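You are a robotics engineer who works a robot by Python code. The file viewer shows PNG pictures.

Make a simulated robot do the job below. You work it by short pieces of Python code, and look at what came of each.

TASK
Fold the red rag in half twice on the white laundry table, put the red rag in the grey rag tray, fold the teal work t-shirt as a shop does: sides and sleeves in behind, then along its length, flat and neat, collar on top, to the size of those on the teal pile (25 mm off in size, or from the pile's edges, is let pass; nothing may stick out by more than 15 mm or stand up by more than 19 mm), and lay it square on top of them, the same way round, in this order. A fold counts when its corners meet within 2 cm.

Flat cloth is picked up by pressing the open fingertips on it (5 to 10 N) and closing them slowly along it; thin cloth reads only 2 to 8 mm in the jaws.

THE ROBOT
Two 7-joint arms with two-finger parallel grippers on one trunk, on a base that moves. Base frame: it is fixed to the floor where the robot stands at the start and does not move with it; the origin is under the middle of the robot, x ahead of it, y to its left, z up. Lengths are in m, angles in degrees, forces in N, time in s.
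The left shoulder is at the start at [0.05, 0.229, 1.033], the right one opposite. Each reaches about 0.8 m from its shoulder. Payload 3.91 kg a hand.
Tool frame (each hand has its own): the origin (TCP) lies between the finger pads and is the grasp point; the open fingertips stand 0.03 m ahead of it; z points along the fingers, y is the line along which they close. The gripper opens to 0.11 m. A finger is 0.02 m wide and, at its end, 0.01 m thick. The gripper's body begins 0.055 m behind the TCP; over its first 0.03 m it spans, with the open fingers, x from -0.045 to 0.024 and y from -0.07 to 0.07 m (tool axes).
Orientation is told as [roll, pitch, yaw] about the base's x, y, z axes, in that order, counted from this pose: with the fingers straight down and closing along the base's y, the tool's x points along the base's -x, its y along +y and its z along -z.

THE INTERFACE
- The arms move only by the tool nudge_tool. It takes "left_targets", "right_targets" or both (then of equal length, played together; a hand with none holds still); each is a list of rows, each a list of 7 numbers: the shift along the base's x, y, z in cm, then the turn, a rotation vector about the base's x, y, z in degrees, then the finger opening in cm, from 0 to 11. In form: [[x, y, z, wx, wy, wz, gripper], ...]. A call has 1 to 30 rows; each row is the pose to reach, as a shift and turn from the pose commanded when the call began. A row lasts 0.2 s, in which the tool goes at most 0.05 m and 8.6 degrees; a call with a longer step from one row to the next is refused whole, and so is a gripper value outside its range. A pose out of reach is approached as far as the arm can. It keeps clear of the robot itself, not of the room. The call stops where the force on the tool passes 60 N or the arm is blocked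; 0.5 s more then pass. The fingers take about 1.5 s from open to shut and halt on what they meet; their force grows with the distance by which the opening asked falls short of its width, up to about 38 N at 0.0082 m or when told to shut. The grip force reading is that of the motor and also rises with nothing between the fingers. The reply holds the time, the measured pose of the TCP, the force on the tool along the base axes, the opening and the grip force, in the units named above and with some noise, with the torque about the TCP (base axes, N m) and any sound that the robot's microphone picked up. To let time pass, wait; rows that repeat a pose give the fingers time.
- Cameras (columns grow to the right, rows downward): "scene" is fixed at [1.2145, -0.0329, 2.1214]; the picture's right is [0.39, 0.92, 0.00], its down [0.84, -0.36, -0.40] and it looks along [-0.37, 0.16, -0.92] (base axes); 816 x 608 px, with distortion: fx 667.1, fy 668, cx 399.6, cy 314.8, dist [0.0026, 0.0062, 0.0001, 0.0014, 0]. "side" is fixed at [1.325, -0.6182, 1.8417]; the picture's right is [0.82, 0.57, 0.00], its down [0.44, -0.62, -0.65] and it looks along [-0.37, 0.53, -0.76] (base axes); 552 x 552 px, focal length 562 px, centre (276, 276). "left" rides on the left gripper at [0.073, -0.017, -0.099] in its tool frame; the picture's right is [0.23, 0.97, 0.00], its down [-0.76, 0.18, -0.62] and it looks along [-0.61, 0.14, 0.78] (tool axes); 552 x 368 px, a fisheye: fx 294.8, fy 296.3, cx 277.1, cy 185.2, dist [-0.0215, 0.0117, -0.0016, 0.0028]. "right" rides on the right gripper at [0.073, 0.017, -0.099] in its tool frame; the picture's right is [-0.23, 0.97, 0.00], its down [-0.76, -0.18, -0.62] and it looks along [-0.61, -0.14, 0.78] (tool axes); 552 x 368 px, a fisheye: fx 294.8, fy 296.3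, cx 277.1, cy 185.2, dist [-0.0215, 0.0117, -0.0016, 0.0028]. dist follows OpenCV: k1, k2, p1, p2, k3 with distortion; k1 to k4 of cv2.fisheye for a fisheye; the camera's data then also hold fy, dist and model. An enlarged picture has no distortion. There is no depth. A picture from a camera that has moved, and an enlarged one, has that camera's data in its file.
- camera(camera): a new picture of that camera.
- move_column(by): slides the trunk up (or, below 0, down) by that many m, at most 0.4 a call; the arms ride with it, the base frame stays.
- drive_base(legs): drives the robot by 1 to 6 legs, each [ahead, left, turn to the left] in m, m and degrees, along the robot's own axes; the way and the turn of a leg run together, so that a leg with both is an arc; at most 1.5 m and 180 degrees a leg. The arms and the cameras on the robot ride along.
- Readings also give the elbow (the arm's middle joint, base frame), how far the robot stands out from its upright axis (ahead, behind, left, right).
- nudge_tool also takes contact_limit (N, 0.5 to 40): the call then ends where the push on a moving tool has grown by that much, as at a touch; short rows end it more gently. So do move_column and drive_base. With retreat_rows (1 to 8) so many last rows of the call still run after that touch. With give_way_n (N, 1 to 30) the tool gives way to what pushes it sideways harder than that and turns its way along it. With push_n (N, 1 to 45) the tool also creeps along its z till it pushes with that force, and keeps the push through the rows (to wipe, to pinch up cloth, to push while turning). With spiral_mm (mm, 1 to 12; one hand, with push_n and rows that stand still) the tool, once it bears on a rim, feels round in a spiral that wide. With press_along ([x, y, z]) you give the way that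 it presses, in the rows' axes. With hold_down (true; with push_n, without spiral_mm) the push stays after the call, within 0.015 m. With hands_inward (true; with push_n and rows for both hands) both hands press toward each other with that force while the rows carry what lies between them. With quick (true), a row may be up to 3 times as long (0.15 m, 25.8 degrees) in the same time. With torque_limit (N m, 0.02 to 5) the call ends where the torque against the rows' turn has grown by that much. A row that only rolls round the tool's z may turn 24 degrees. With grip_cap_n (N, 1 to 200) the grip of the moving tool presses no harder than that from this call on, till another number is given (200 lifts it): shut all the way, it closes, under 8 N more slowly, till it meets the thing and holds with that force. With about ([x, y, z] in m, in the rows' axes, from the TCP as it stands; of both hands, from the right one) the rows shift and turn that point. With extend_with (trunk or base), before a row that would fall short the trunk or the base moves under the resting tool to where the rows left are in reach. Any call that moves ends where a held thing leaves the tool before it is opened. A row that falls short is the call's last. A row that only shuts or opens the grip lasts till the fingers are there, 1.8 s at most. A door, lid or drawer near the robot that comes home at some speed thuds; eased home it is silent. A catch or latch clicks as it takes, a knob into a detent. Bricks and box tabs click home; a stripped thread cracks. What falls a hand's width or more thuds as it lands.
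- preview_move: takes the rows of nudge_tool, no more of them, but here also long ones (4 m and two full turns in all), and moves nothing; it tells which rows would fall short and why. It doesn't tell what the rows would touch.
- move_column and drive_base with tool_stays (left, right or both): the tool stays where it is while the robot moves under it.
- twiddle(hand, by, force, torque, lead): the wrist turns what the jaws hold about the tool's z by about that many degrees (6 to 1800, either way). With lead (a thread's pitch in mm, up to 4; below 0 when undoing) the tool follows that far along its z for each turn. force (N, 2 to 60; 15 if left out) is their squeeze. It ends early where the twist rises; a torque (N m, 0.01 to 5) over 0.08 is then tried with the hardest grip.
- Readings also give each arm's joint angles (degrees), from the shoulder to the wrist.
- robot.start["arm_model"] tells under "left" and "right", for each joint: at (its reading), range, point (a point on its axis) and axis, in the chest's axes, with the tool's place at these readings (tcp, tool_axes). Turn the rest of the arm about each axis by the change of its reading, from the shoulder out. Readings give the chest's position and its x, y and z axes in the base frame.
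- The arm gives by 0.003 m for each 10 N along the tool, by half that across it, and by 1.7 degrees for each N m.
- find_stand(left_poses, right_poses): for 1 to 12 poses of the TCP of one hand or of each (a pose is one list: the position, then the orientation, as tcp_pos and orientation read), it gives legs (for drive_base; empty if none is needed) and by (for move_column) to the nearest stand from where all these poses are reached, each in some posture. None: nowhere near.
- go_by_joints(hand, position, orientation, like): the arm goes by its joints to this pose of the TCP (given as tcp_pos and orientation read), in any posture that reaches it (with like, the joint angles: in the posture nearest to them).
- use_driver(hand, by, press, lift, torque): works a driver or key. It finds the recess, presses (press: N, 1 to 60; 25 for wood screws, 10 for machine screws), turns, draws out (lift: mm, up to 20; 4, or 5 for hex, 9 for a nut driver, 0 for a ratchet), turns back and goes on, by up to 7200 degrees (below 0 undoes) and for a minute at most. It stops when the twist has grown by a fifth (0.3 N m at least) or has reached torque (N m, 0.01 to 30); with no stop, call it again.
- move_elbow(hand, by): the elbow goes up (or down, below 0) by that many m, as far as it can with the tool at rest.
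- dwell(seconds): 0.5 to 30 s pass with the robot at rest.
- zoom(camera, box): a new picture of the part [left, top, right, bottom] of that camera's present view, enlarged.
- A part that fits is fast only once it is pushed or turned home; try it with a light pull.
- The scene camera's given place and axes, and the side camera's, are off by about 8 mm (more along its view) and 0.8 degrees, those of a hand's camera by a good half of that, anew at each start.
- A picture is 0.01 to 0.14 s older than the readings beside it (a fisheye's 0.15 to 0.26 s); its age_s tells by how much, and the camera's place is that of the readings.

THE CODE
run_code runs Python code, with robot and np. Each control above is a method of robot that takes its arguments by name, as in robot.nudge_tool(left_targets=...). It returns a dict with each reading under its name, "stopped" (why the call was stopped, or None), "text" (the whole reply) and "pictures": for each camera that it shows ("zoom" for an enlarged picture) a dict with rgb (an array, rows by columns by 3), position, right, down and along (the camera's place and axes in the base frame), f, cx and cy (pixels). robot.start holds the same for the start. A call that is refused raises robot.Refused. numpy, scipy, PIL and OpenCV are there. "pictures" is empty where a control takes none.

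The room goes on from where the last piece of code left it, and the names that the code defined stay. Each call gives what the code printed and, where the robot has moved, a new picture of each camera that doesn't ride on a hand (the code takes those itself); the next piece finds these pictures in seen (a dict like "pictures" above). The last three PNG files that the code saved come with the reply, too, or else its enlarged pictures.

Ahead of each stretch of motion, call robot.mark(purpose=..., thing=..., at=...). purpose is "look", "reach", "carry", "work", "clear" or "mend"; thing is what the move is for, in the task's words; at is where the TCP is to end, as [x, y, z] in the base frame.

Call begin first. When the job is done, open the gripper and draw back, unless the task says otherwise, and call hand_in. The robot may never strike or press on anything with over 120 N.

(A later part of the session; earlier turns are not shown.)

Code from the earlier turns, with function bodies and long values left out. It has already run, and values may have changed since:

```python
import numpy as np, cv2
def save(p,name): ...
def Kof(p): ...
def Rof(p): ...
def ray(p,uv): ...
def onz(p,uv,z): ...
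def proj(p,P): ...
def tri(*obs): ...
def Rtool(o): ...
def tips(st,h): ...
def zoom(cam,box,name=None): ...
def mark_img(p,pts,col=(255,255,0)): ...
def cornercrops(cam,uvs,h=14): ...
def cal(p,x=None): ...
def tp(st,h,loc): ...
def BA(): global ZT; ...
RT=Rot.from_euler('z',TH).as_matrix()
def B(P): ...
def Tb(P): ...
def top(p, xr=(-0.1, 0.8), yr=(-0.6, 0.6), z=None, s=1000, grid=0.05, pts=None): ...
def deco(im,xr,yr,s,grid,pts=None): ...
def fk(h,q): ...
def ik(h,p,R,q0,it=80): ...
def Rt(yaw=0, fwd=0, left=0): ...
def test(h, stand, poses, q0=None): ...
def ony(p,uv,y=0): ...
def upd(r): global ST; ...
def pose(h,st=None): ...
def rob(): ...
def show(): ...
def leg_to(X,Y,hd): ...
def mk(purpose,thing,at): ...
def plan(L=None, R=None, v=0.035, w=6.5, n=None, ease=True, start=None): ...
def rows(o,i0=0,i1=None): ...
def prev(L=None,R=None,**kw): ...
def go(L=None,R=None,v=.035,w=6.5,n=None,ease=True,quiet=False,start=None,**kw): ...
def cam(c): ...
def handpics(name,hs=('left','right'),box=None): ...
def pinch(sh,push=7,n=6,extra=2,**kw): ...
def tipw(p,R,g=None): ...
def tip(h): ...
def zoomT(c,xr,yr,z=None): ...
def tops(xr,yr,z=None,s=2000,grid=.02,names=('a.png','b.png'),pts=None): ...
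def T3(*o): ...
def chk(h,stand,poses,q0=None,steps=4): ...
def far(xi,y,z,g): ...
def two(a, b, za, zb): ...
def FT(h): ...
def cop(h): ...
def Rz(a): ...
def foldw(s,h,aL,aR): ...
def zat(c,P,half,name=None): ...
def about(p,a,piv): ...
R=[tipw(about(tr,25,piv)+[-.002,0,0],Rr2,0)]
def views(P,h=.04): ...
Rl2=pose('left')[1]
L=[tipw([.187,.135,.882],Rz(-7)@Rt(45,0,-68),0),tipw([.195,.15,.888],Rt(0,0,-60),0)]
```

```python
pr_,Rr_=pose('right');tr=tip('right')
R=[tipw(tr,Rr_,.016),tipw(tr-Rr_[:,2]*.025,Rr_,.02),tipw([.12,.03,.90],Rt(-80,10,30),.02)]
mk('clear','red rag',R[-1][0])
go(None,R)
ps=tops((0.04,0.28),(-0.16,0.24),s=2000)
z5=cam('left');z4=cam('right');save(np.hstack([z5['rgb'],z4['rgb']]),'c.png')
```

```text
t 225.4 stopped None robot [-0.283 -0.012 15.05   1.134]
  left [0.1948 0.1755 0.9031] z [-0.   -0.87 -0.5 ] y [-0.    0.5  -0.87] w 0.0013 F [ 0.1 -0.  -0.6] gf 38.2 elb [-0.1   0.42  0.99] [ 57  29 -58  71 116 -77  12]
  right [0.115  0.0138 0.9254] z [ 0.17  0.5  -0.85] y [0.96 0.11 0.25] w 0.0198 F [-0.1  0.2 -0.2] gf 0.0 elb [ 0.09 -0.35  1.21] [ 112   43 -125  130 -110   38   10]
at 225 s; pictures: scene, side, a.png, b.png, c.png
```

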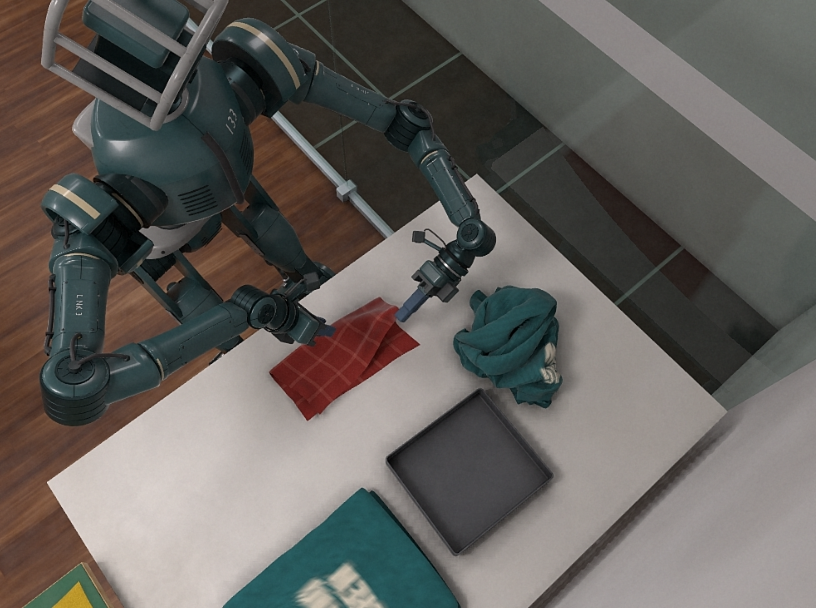

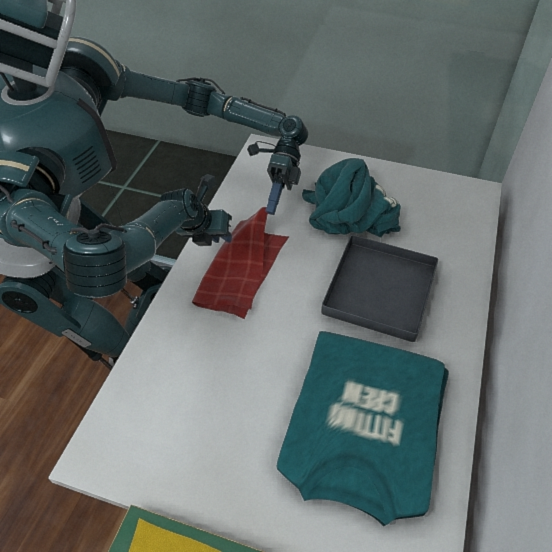

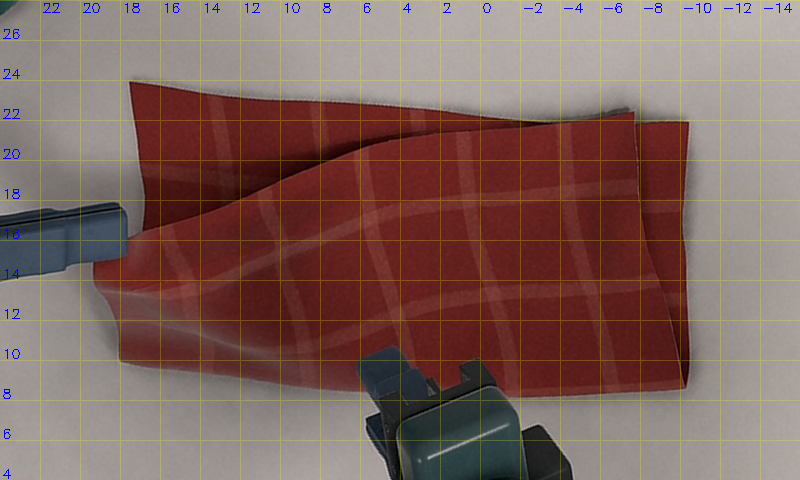

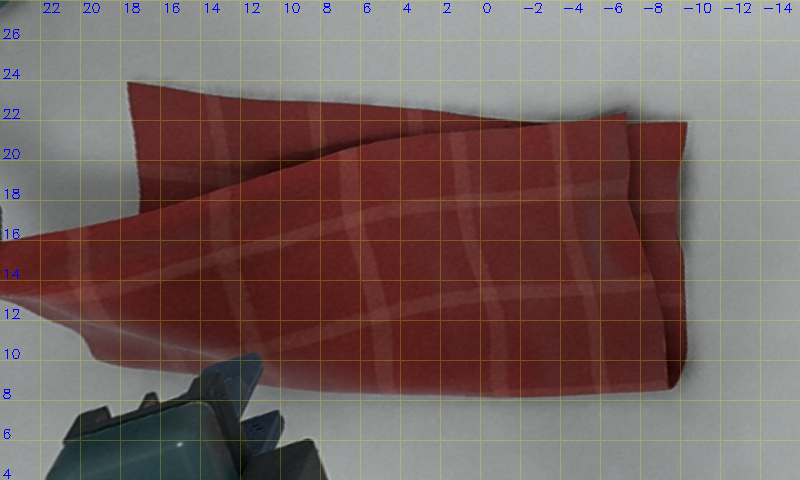

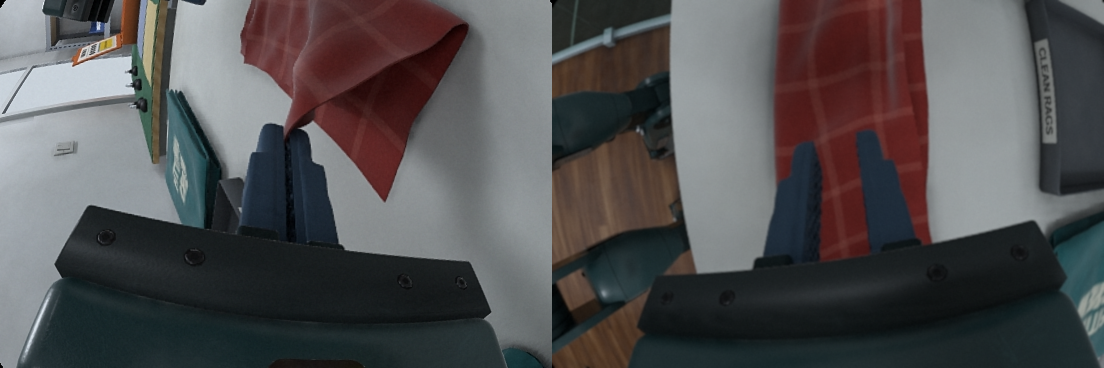

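```python
ps2=tops((0.15,0.56),(0.10,0.52),z=.83,s=1500)
print(T3((ps[0],np.array(proj(cal(ps[0]),B([[.224,-.0765,ZT]]))).ravel()),(ps[1],np.array(proj(cal(ps[1]),B([[.224,-.073,ZT]]))).ravel())))
def TT(ps,a,b,z=None):
    z=ZT if z is None else z
    return T3(*[(p,np.array(proj(cal(p),B([[*q,z]]))).ravel()) for p,q in zip(ps,(a,b))])
```

```text
(array([ 0.2256, -0.0771,  0.804 ]), array([0., 0.]))
at 225 s; pictures: a.png, b.png
```

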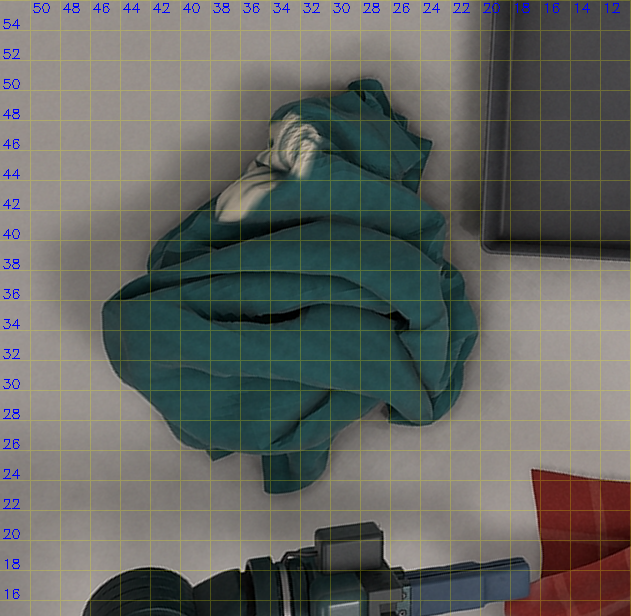

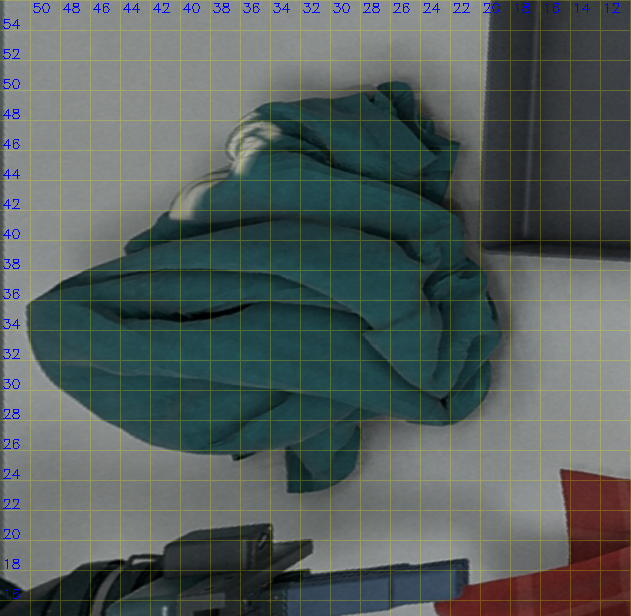

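```python
L=[tipw([.212,.152,.86],Rt(0,4,-54),0),tipw([.23,.158,.828],Rt(0,8,-46),0),tipw([.238,.164,.814],Rt(0,10,-43),0)]
r=prev(L,None,v=.02)
mk('mend','red rag',L[-1][0])
go(L,None,v=.02)
ps=tops((0.04,0.28),(-0.16,0.24),s=2000)
z5=cam('left');z4=cam('right');save(np.hstack([z5['rgb'],z4['rgb']]),'c.png')
```

```text
5 rows; every row is in reach
t 226.8 stopped None robot [-0.283 -0.012 15.05   1.134]
  left [0.2336 0.1844 0.8356] z [ 0.16 -0.68 -0.71] y [ 0.07  0.73 -0.68] w 0.0013 F [ 0.  -0.2 -0.3] gf 38.0 elb [-0.08  0.4   0.99] [ 59  26 -65  67 100 -65  11]
  right [0.1147 0.014  0.9253] z [ 0.17  0.5  -0.85] y [0.96 0.11 0.25] w 0.0198 F [-0.3  0.5 -0.1] gf 0.1 elb [ 0.09 -0.35  1.21] [ 112   43 -125  130 -110   38   10]
at 227 s; pictures: scene, side, a.png, b.png, c.png
```

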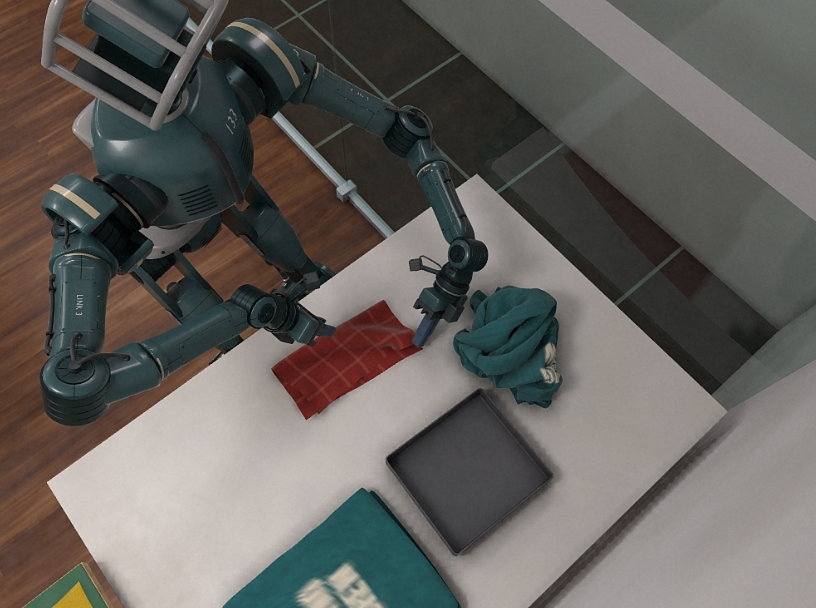

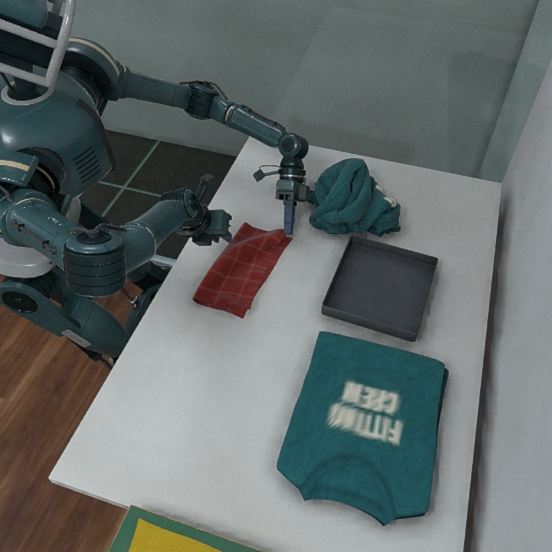

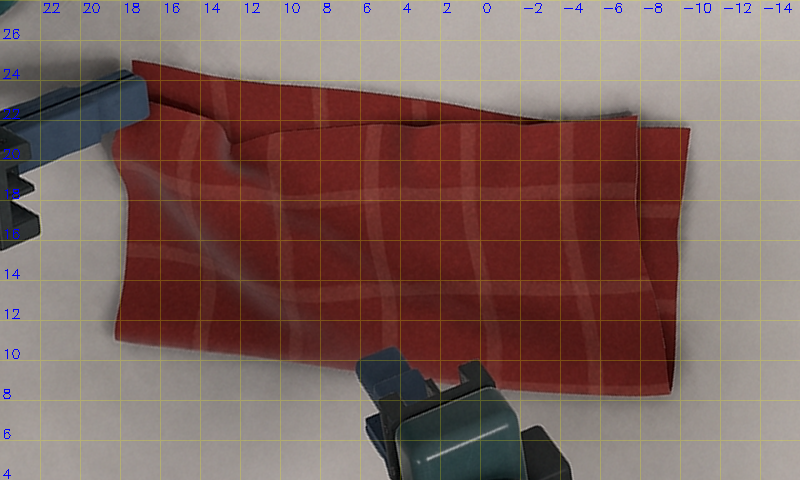

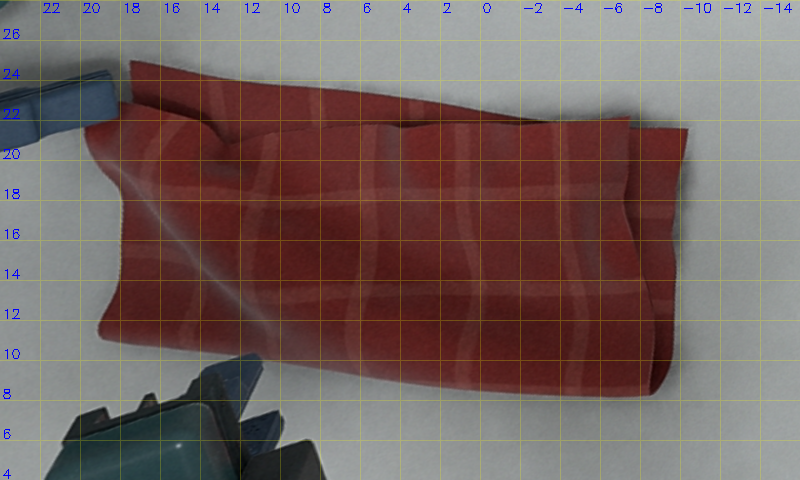

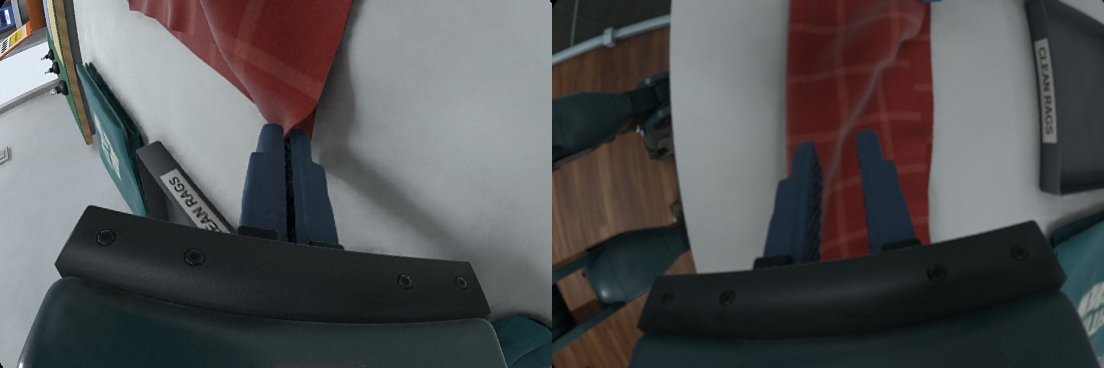

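```python
Rl3=pose('left')[1]
L=[tipw([.239,.161,.813],Rl3,0),tipw([.240,.159,.8115],Rl3,0),tipw([.240,.159,.811],Rl3,0)]
R=[tipw([.16,-.005,.87],Rt(-45,5,15),.01),tipw([.19,-.03,.83],Rt(-8,0,2),0),tipw([.195,-.035,.812],Rt(0,0,0),0)]
r=prev(L,R,w=8)
mk('mend','red rag',R[-1][0])
go(L,R,w=8)
r=upd(robot.nudge_tool(left_targets=[[0,0,0,0,0,0,0]]*3,push_n=3,press_along=[0,0,-1],hold_down=True));show();print(tip('left'))
go(None,[tipw([.195,-.037,.8037],Rt(0,0,0),0),tipw([.195,-.05,.8035],Rt(0,0,0),0)],v=.006)
ps=tops((0.04,0.28),(-0.16,0.24),s=2000)
z4=zat('right',[.19,-.06,.80],.07);save(z4['rgb'],'c.png')
```

```text
13 rows; every row is in reach
t 230.0 stopped None robot [-0.283 -0.012 15.05   1.134]
  left [0.235  0.1799 0.8324] z [ 0.16 -0.68 -0.71] y [ 0.07  0.73 -0.68] w 0.0013 F [ 0.   0.1 -0.3] gf 37.9 elb [-0.08  0.4   0.99] [ 59  25 -65  67 100 -65  11]
  right [ 0.1949 -0.0348  0.841 ] z [ 0.  0. -1.] y [0. 1. 0.] w 0.0 F [-0.   0.5 -0.2] gf 29.2 elb [ 0.13 -0.28  1.18] [ 103   30 -127  100  -82   58 -101]
t 230.9 stopped None robot [-0.283 -0.012 15.05   1.134]
  left [0.2349 0.1797 0.8291] z [ 0.16 -0.68 -0.71] y [ 0.07  0.73 -0.68] w 0.0013 F [-0.4  0.3  2. ] gf 37.9 elb [-0.08  0.4   0.99] [ 58  25 -65  66 100 -65  10]
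  right [ 0.1948 -0.0349  0.8417] z [ 0.  0. -1.] y [0. 1. 0.] w 0.0 F [-0.1  0.4  0.2] gf 29.5 elb [ 0.13 -0.28  1.18] [ 103   30 -127  100  -82   58 -101]
[0.2397 0.1592 0.8077]
t 232.3 stopped None robot [-0.283 -0.012 15.05   1.134]
  left [0.2349 0.1799 0.829 ] z [ 0.16 -0.68 -0.71] y [ 0.07  0.73 -0.68] w 0.0013 F [-0.3 -0.   3. ] gf 38.0 elb [-0.08  0.4   0.99] [ 58  25 -65  66 100 -65  10]
  right [ 0.1944 -0.0501  0.8335] z [ 0.01 -0.   -1.  ] y [ 0.  1. -0.] w 0.0 F [-0.1  0.4 -0.1] gf 29.8 elb [ 0.12 -0.3   1.17] [ 101   33 -126  101  -86   59 -101]
at 232 s; pictures: scene, side, a.png, b.png, c.png
```

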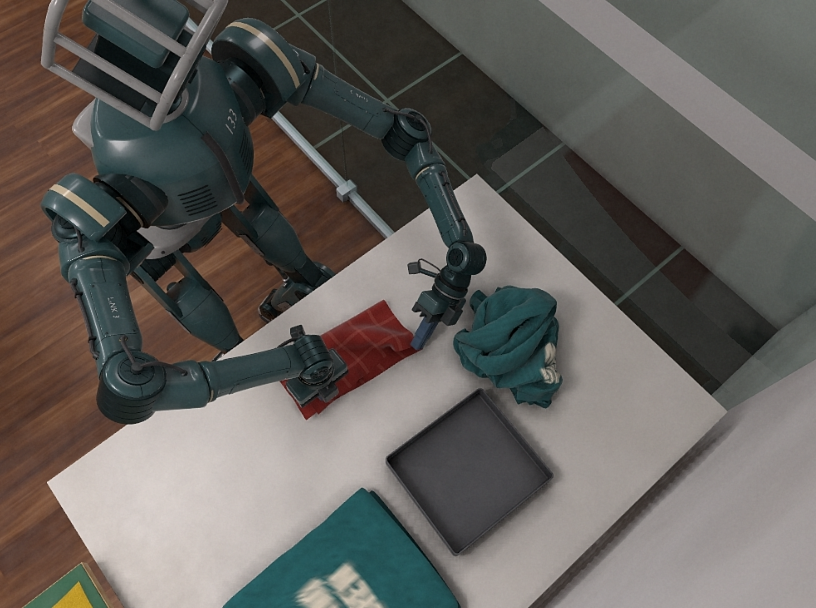

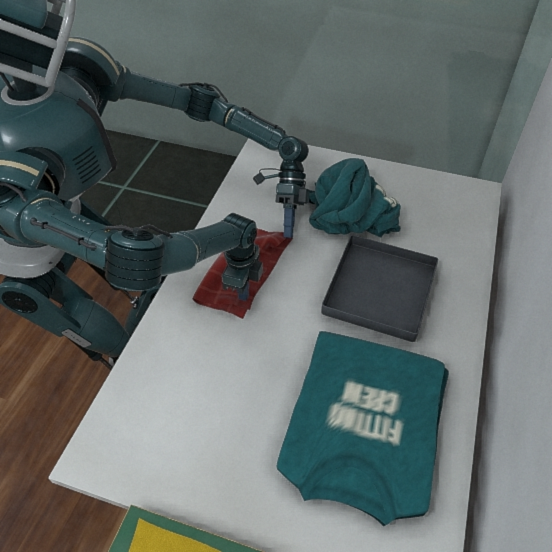

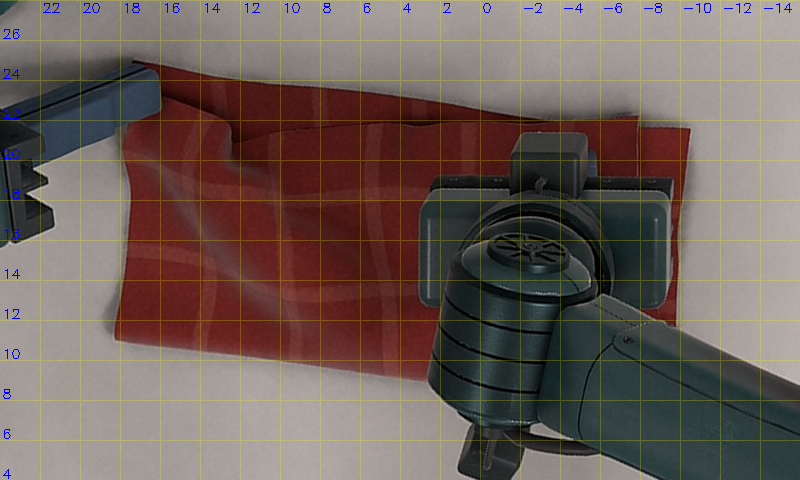

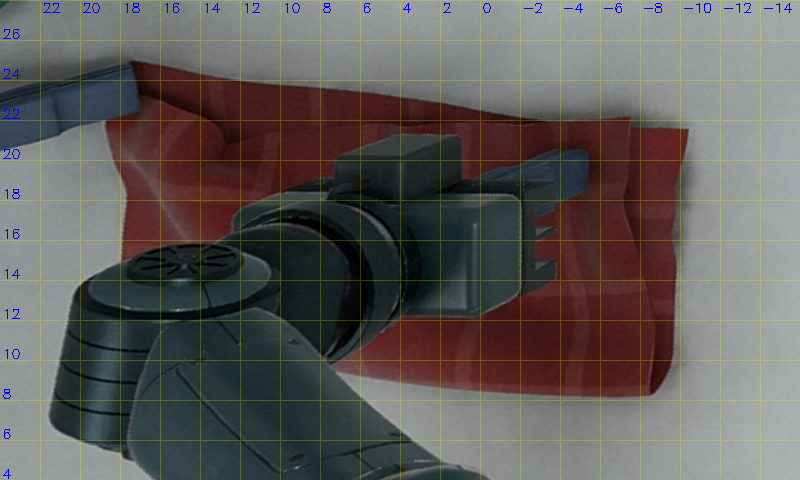

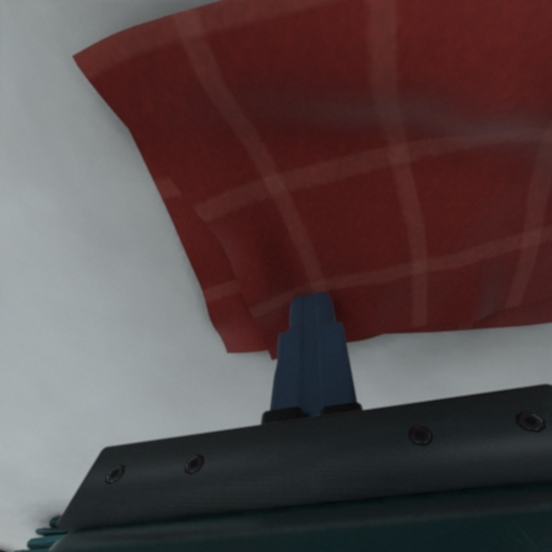

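```python
mk('mend','red rag',[.195,-.06,.832])
go(None,[tipw([.195,-.051,.8019],Rt(0,0,0),0),tipw([.195,-.061,.8019],Rt(0,0,0),0)],v=.005)
ps=tops((0.04,0.28),(-0.16,0.24),s=2000)
z4=zat('right',[.19,-.06,.80],.07);save(z4['rgb'],'c.png')
```

```text
t 233.3 stopped None robot [-0.283 -0.012 15.05   1.134]
  left [0.2349 0.1799 0.829 ] z [ 0.16 -0.68 -0.71] y [ 0.07  0.73 -0.68] w 0.0013 F [-0.2  0.4  3.6] gf 38.0 elb [-0.08  0.4   0.99] [ 58  25 -65  66 100 -65  10]
  right [ 0.1959 -0.0609  0.8323] z [-0.  0. -1.] y [-0.  1.  0.] w 0.0 F [-0.4  1.2  1.1] gf 29.7 elb [ 0.12 -0.31  1.17] [ 101   35 -126  101  -86   59 -103]
at 233 s; pictures: scene, side, a.png, b.png, c.png
```

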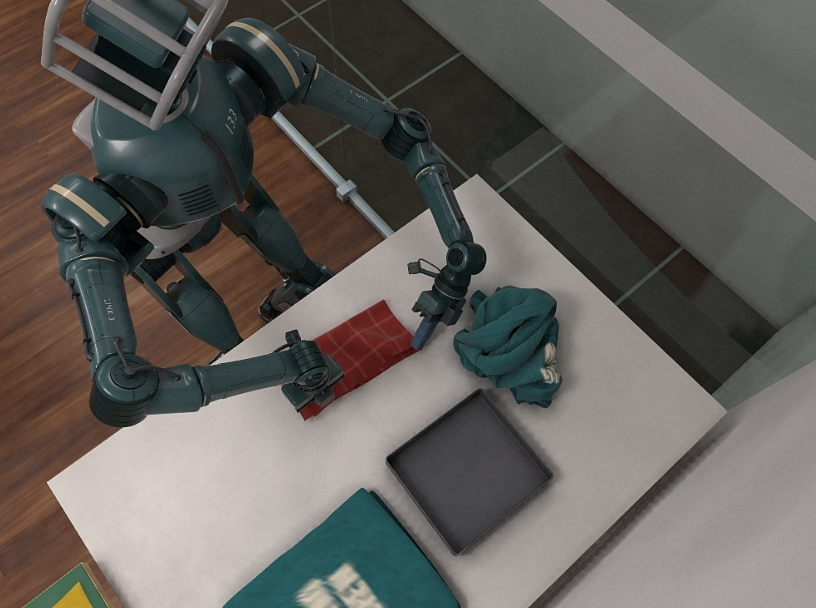

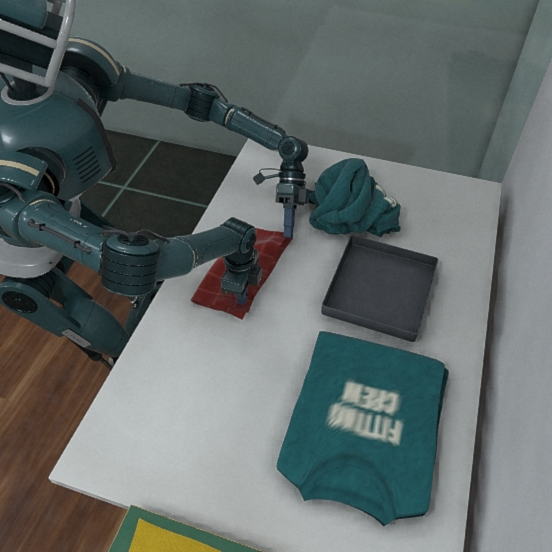

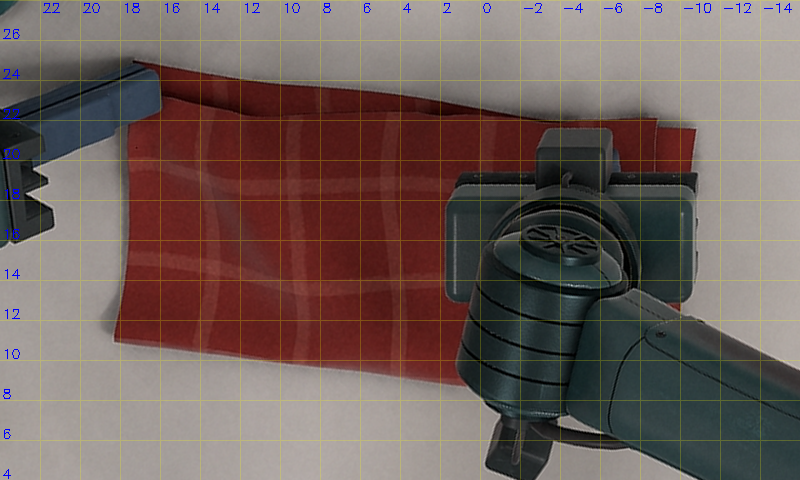

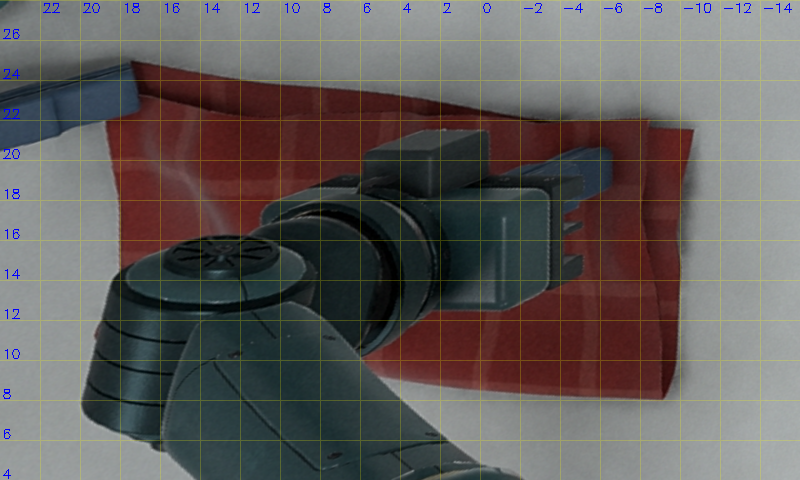

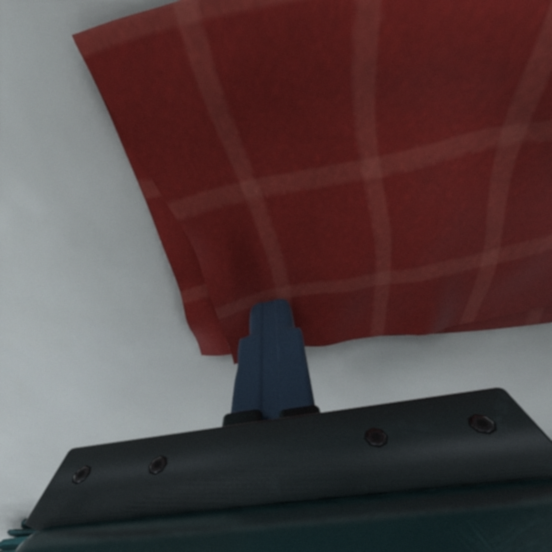

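```python
mk('mend','red rag',[.195,-.073,.832])
r=upd(robot.nudge_tool(right_targets=[[*map(float,RT@np.array([0,-.004*k,0])*100),0,0,0,0] for k in (1,2,3)]));show()
ps=tops((0.04,0.28),(-0.16,0.24),s=2000)
z4=zat('right',[.19,-.06,.80],.07);z5=zat('left',[.225,.15,.81],.05);save(np.hstack([z5['rgb'],z4['rgb']]),'c.png')
```

```text
t 234.5 stopped None robot [-0.283 -0.012 15.05   1.134]
  left [0.2348 0.1798 0.829 ] z [ 0.16 -0.68 -0.71] y [ 0.07  0.73 -0.68] w 0.0013 F [-0.1 -0.3  3.3] gf 38.1 elb [-0.08  0.4   0.99] [ 58  25 -65  66 100 -65  10]
  right [ 0.1953 -0.0726  0.8323] z [-0.  0. -1.] y [-0.  1.  0.] w 0.0 F [-0.1  1.3  1.2] gf 29.8 elb [ 0.12 -0.32  1.17] [ 102   37 -127  102  -86   59 -104]
at 234 s; pictures: scene, side, a.png, b.png, c.png
```

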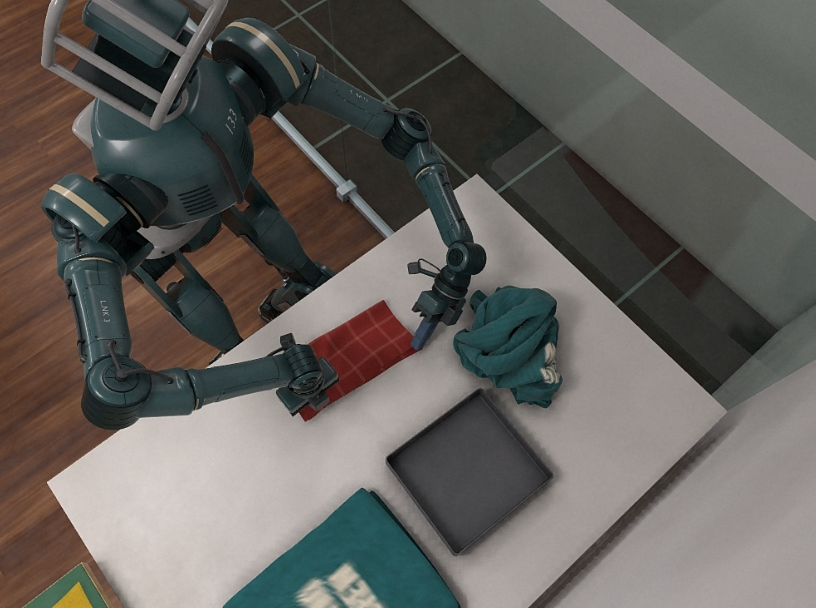

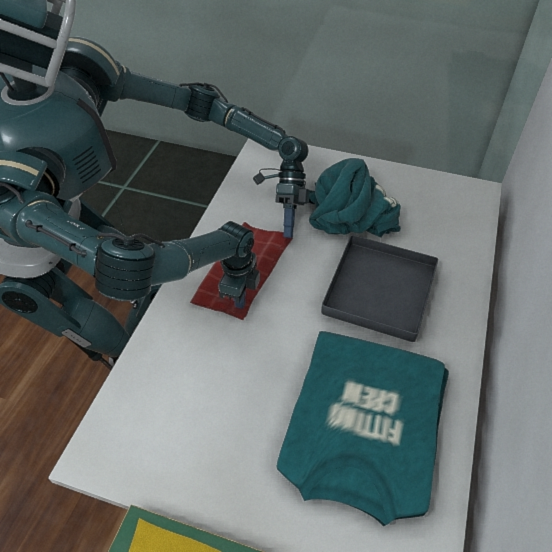

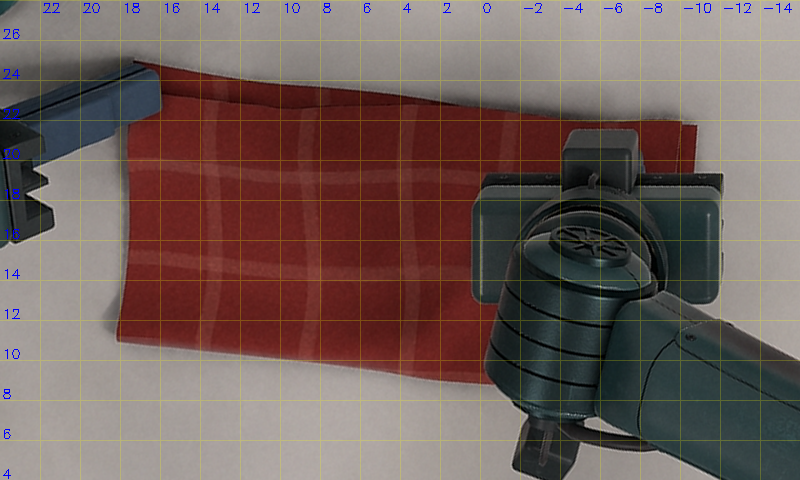

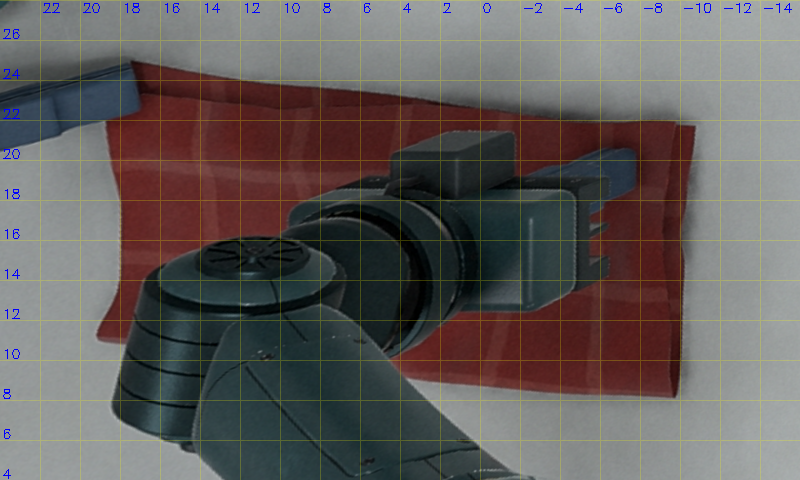

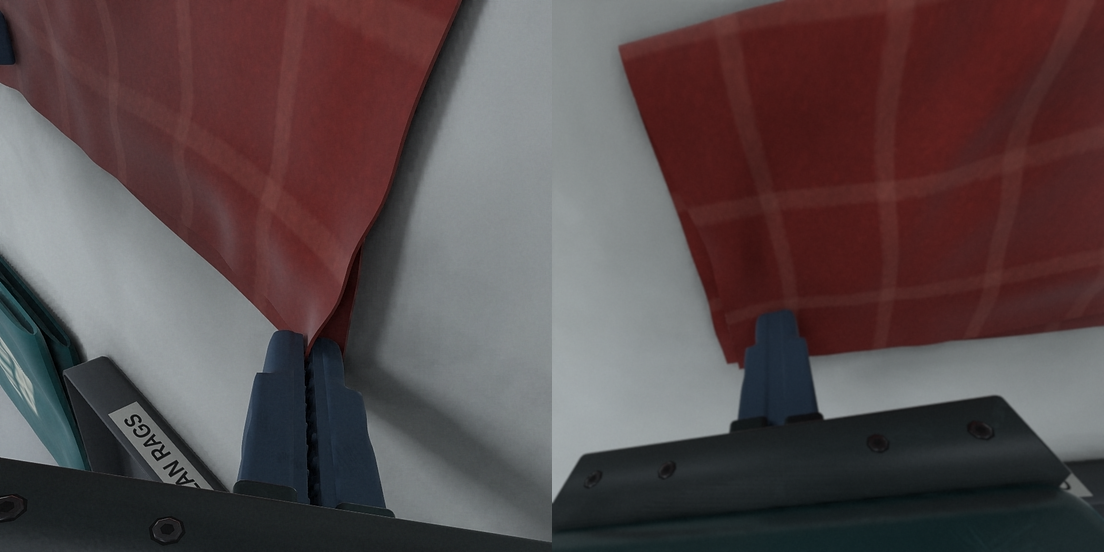

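```python
R_=Rt(6,0,0)
R=[tipw([.194,-.073,.815],Rt(0,0,0),0),tipw([.14,.03,.85],R_,.025),tipw([.095,.115,.835],R_,.035),tipw([.094,.125,.815],R_,.035)]
r=prev(None,R)
mk('mend','red rag',[.12,.125,.832])
go(None,R,quiet=True)
go(None,[tipw([.104,.125,.8125],R_,.035),tipw([.114,.125,.8085],R_,.035),tipw([.121,.125,.8035],R_,.035)],v=.008)
ps=tops((0.04,0.28),(-0.16,0.24),s=2000)
z4=zat('right',[.13,.13,.80],.07);z5=zat('left',[.18,.15,.81],.07);save(np.hstack([z5['rgb'],z4['rgb']]),'c.png')
```

```text
9 rows; every row is in reach
t 238.0 stopped None robot [-0.283 -0.012 15.05   1.134]
  left [0.2349 0.1797 0.829 ] z [ 0.16 -0.68 -0.71] y [ 0.07  0.73 -0.68] w 0.0013 F [-0.2  0.3  2.6] gf 37.7 elb [-0.08  0.4   0.99] [ 58  25 -65  66 100 -65  10]
  right [0.1214 0.125  0.8334] z [ 0. -0. -1.] y [-0.11  0.99 -0.  ] w 0.035 F [-0.1  0.4 -0.4] gf 0.0 elb [ 0.13 -0.14  1.16] [  96    4 -118   88  -82   63  -91]
at 238 s; pictures: scene, side, a.png, b.png, c.png
```

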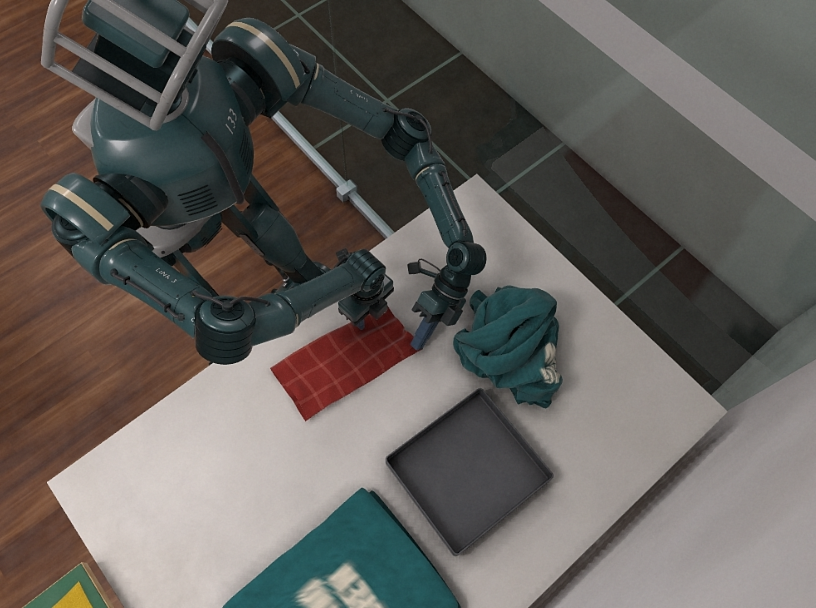

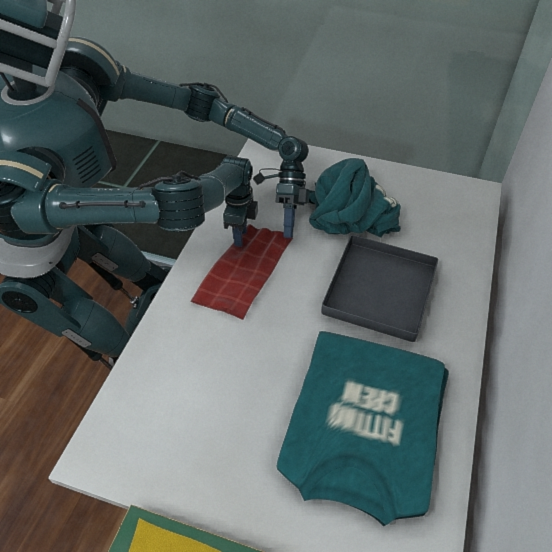

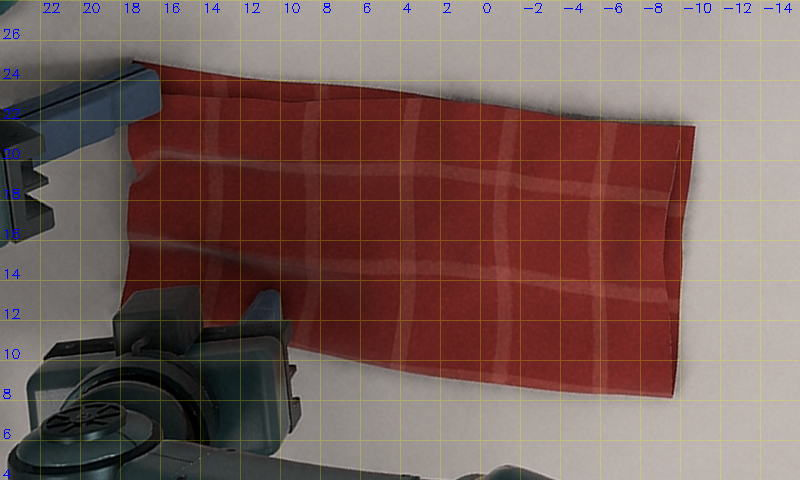

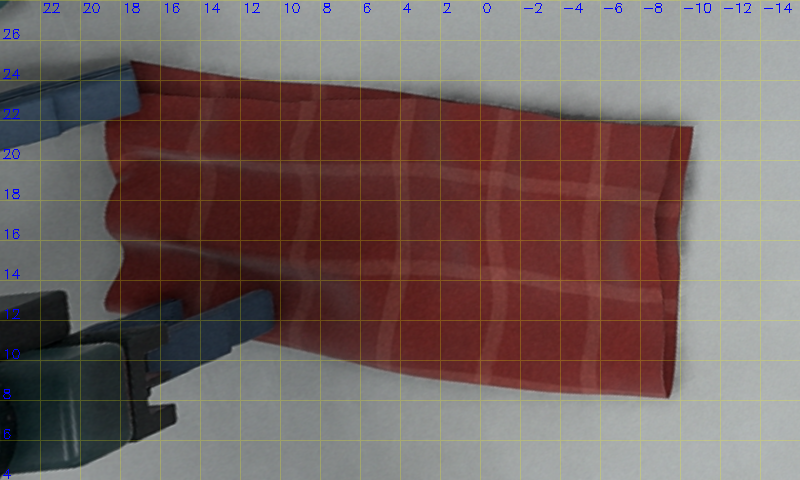

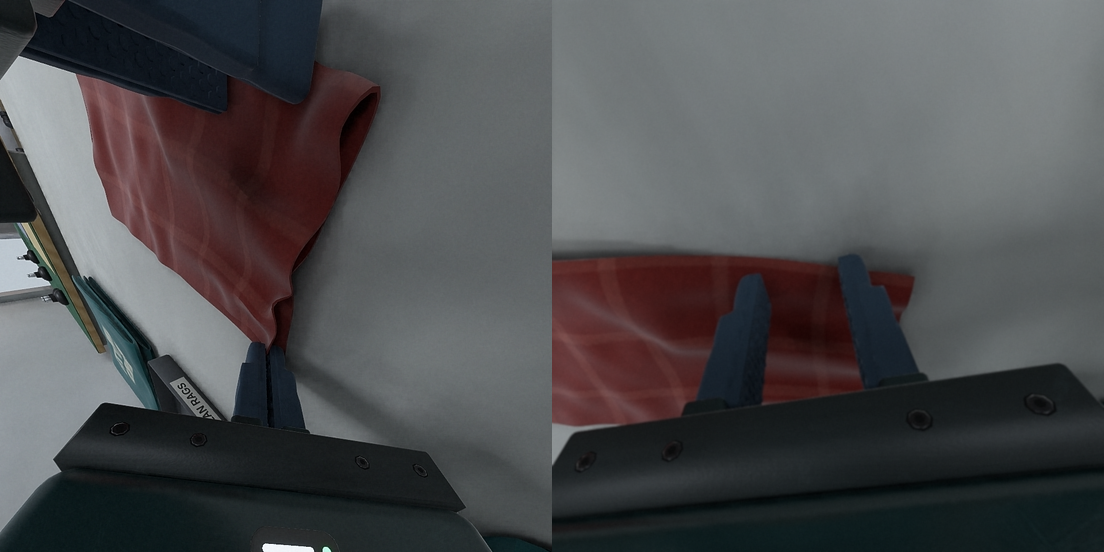

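```python
mk('mend','red rag',[.121,.125,.83])
r=upd(robot.nudge_tool(right_targets=[[0,0,0,0,0,0,3.5]]*3,push_n=5,hold_down=True))
Rl3=pose('left')[1]
L=[tipw([.240,.1595,.8125],Rl3,0),tipw([.252,.160,.8125],Rl3,0)]
mk('mend','red rag',L[-1][0])
go(L,None,v=.006)
ps=tops((0.04,0.28),(-0.16,0.24),s=2000)
z4=zat('right',[.13,.13,.80],.07);z5=zat('left',[.19,.15,.81],.06);save(np.hstack([z5['rgb'],z4['rgb']]),'c.png')
```

```text
t 240.1 stopped None robot [-0.283 -0.012 15.05   1.134]
  left [0.247  0.1798 0.8328] z [ 0.16 -0.68 -0.71] y [ 0.07  0.73 -0.68] w 0.0013 F [-0.3  0.2 -0.4] gf 38.4 elb [-0.07  0.39  0.99] [ 60  23 -65  62 100 -66   9]
  right [0.1213 0.126  0.8311] z [ 0.  0. -1.] y [-0.11  0.99 -0.  ] w 0.0347 F [-0.7 -0.4  4. ] gf 0.1 elb [ 0.13 -0.14  1.16] [  96    4 -118   88  -82   63  -91]
at 240 s; pictures: scene, side, a.png, b.png, c.png
```

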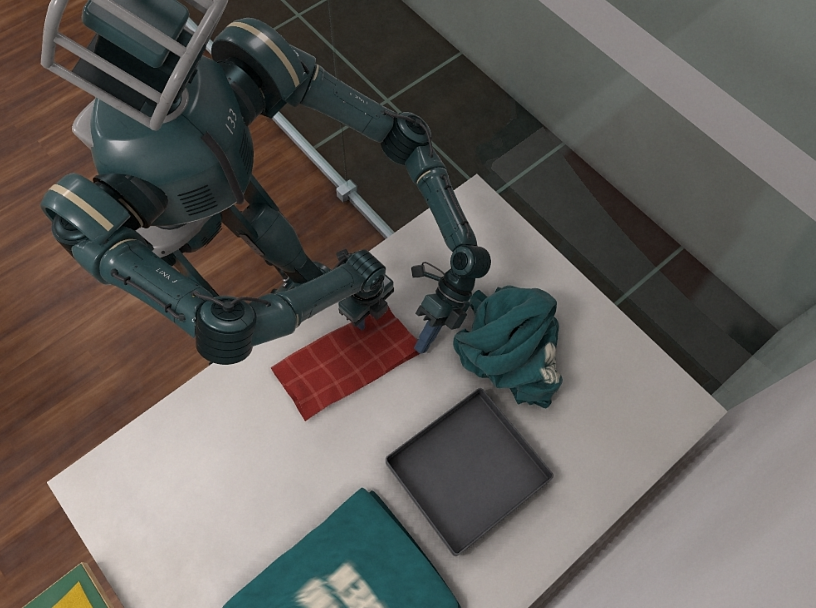

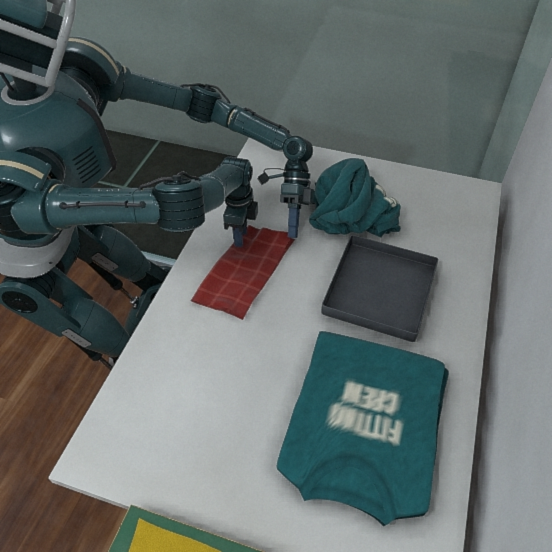

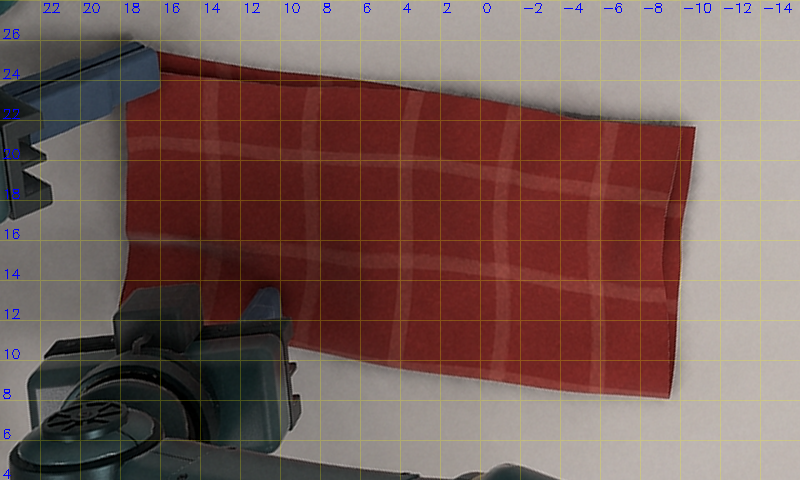

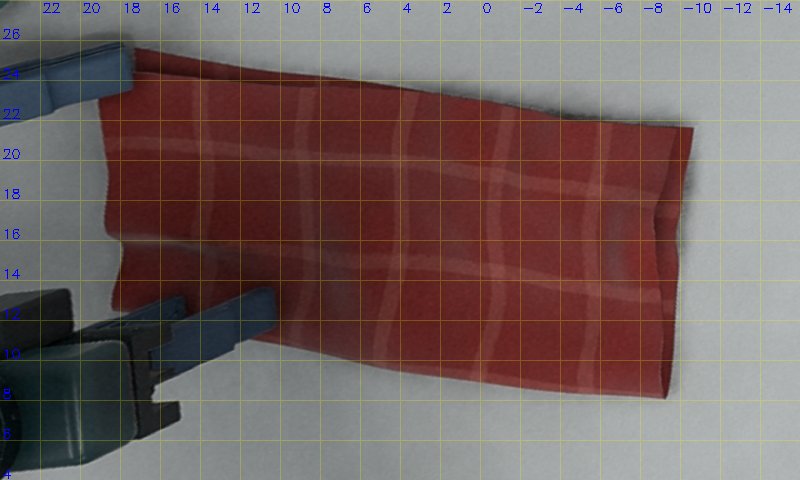

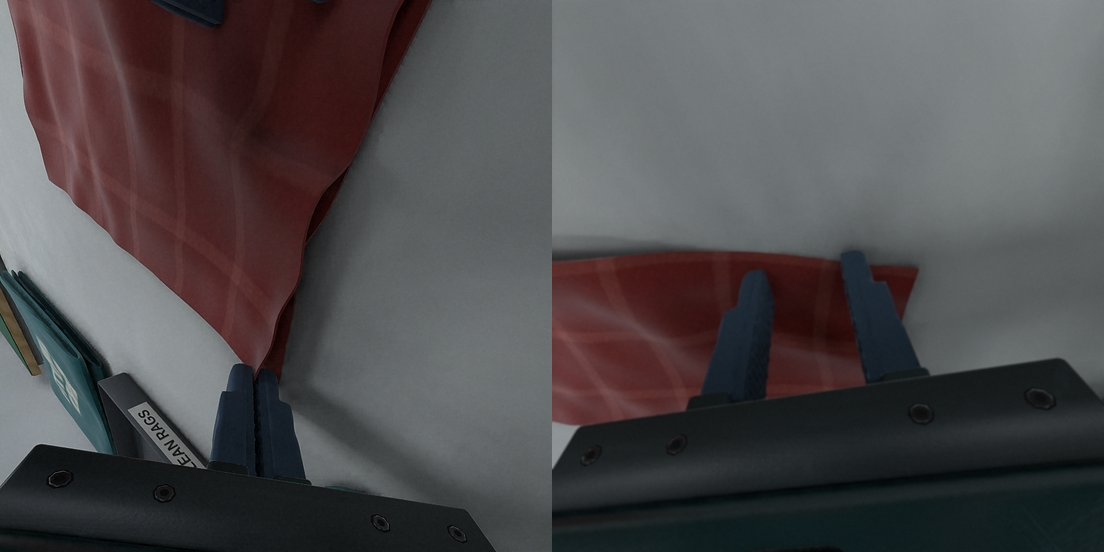

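```python
L=[tipw([.259,.1615,.812],Rl3,0)]
mk('mend','red rag',L[-1][0])
go(L,None,v=.005)
t0=tip('left')
L=[tipw(t0+[0,-.001,.002],Rl3,.007),tipw(t0+[0,.016,.004],Rl3,.009),tipw(t0+[-.015,.035,.04],Rl3,.015),tipw([.19,.24,.93],Rt(0,10,-30),.03)]
mk('clear','red rag',L[-1][0])
go(L[:1],None,n=3,quiet=True);go(L[1:],None,v=.025)
ps=tops((0.04,0.28),(-0.16,0.24),s=2000)
z5=zat('left',[.21,.15,.81],.07);save(z5['rgb'],'c.png')
```

```text
t 241.1 stopped None robot [-0.283 -0.012 15.05   1.134]
  left [0.2545 0.1822 0.8332] z [ 0.16 -0.68 -0.71] y [ 0.07  0.73 -0.68] w 0.0013 F [-0.2 -0.1 -0.2] gf 37.2 elb [-0.07  0.38  0.99] [ 60  22 -64  59 101 -67   7]
  right [0.1211 0.1261 0.831 ] z [ 0.  0. -1.] y [-0.11  0.99 -0.  ] w 0.0347 F [-0.1 -0.5  4.2] gf 0.0 elb [ 0.13 -0.14  1.16] [  96    4 -118   88  -82   63  -91]
t 243.9 stopped None robot [-0.283 -0.012 15.05   1.133]
  left [0.1843 0.2549 0.9554] z [ 0.17 -0.49 -0.85] y [ 0.04  0.87 -0.5 ] w 0.0304 F [ 0.1  0.3 -0.3] gf 0.1 elb [-0.12  0.47  1.06] [ 71  42 -64  90  96 -78  28]
  right [0.121 0.126 0.831] z [ 0.  0. -1.] y [-0.11  0.99  0.  ] w 0.0347 F [0.3 0.  4.5] gf 0.0 elb [ 0.13 -0.14  1.16] [  96    4 -118   88  -82   62  -91]
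at 244 s; pictures: scene, side, a.png, b.png, c.png
```

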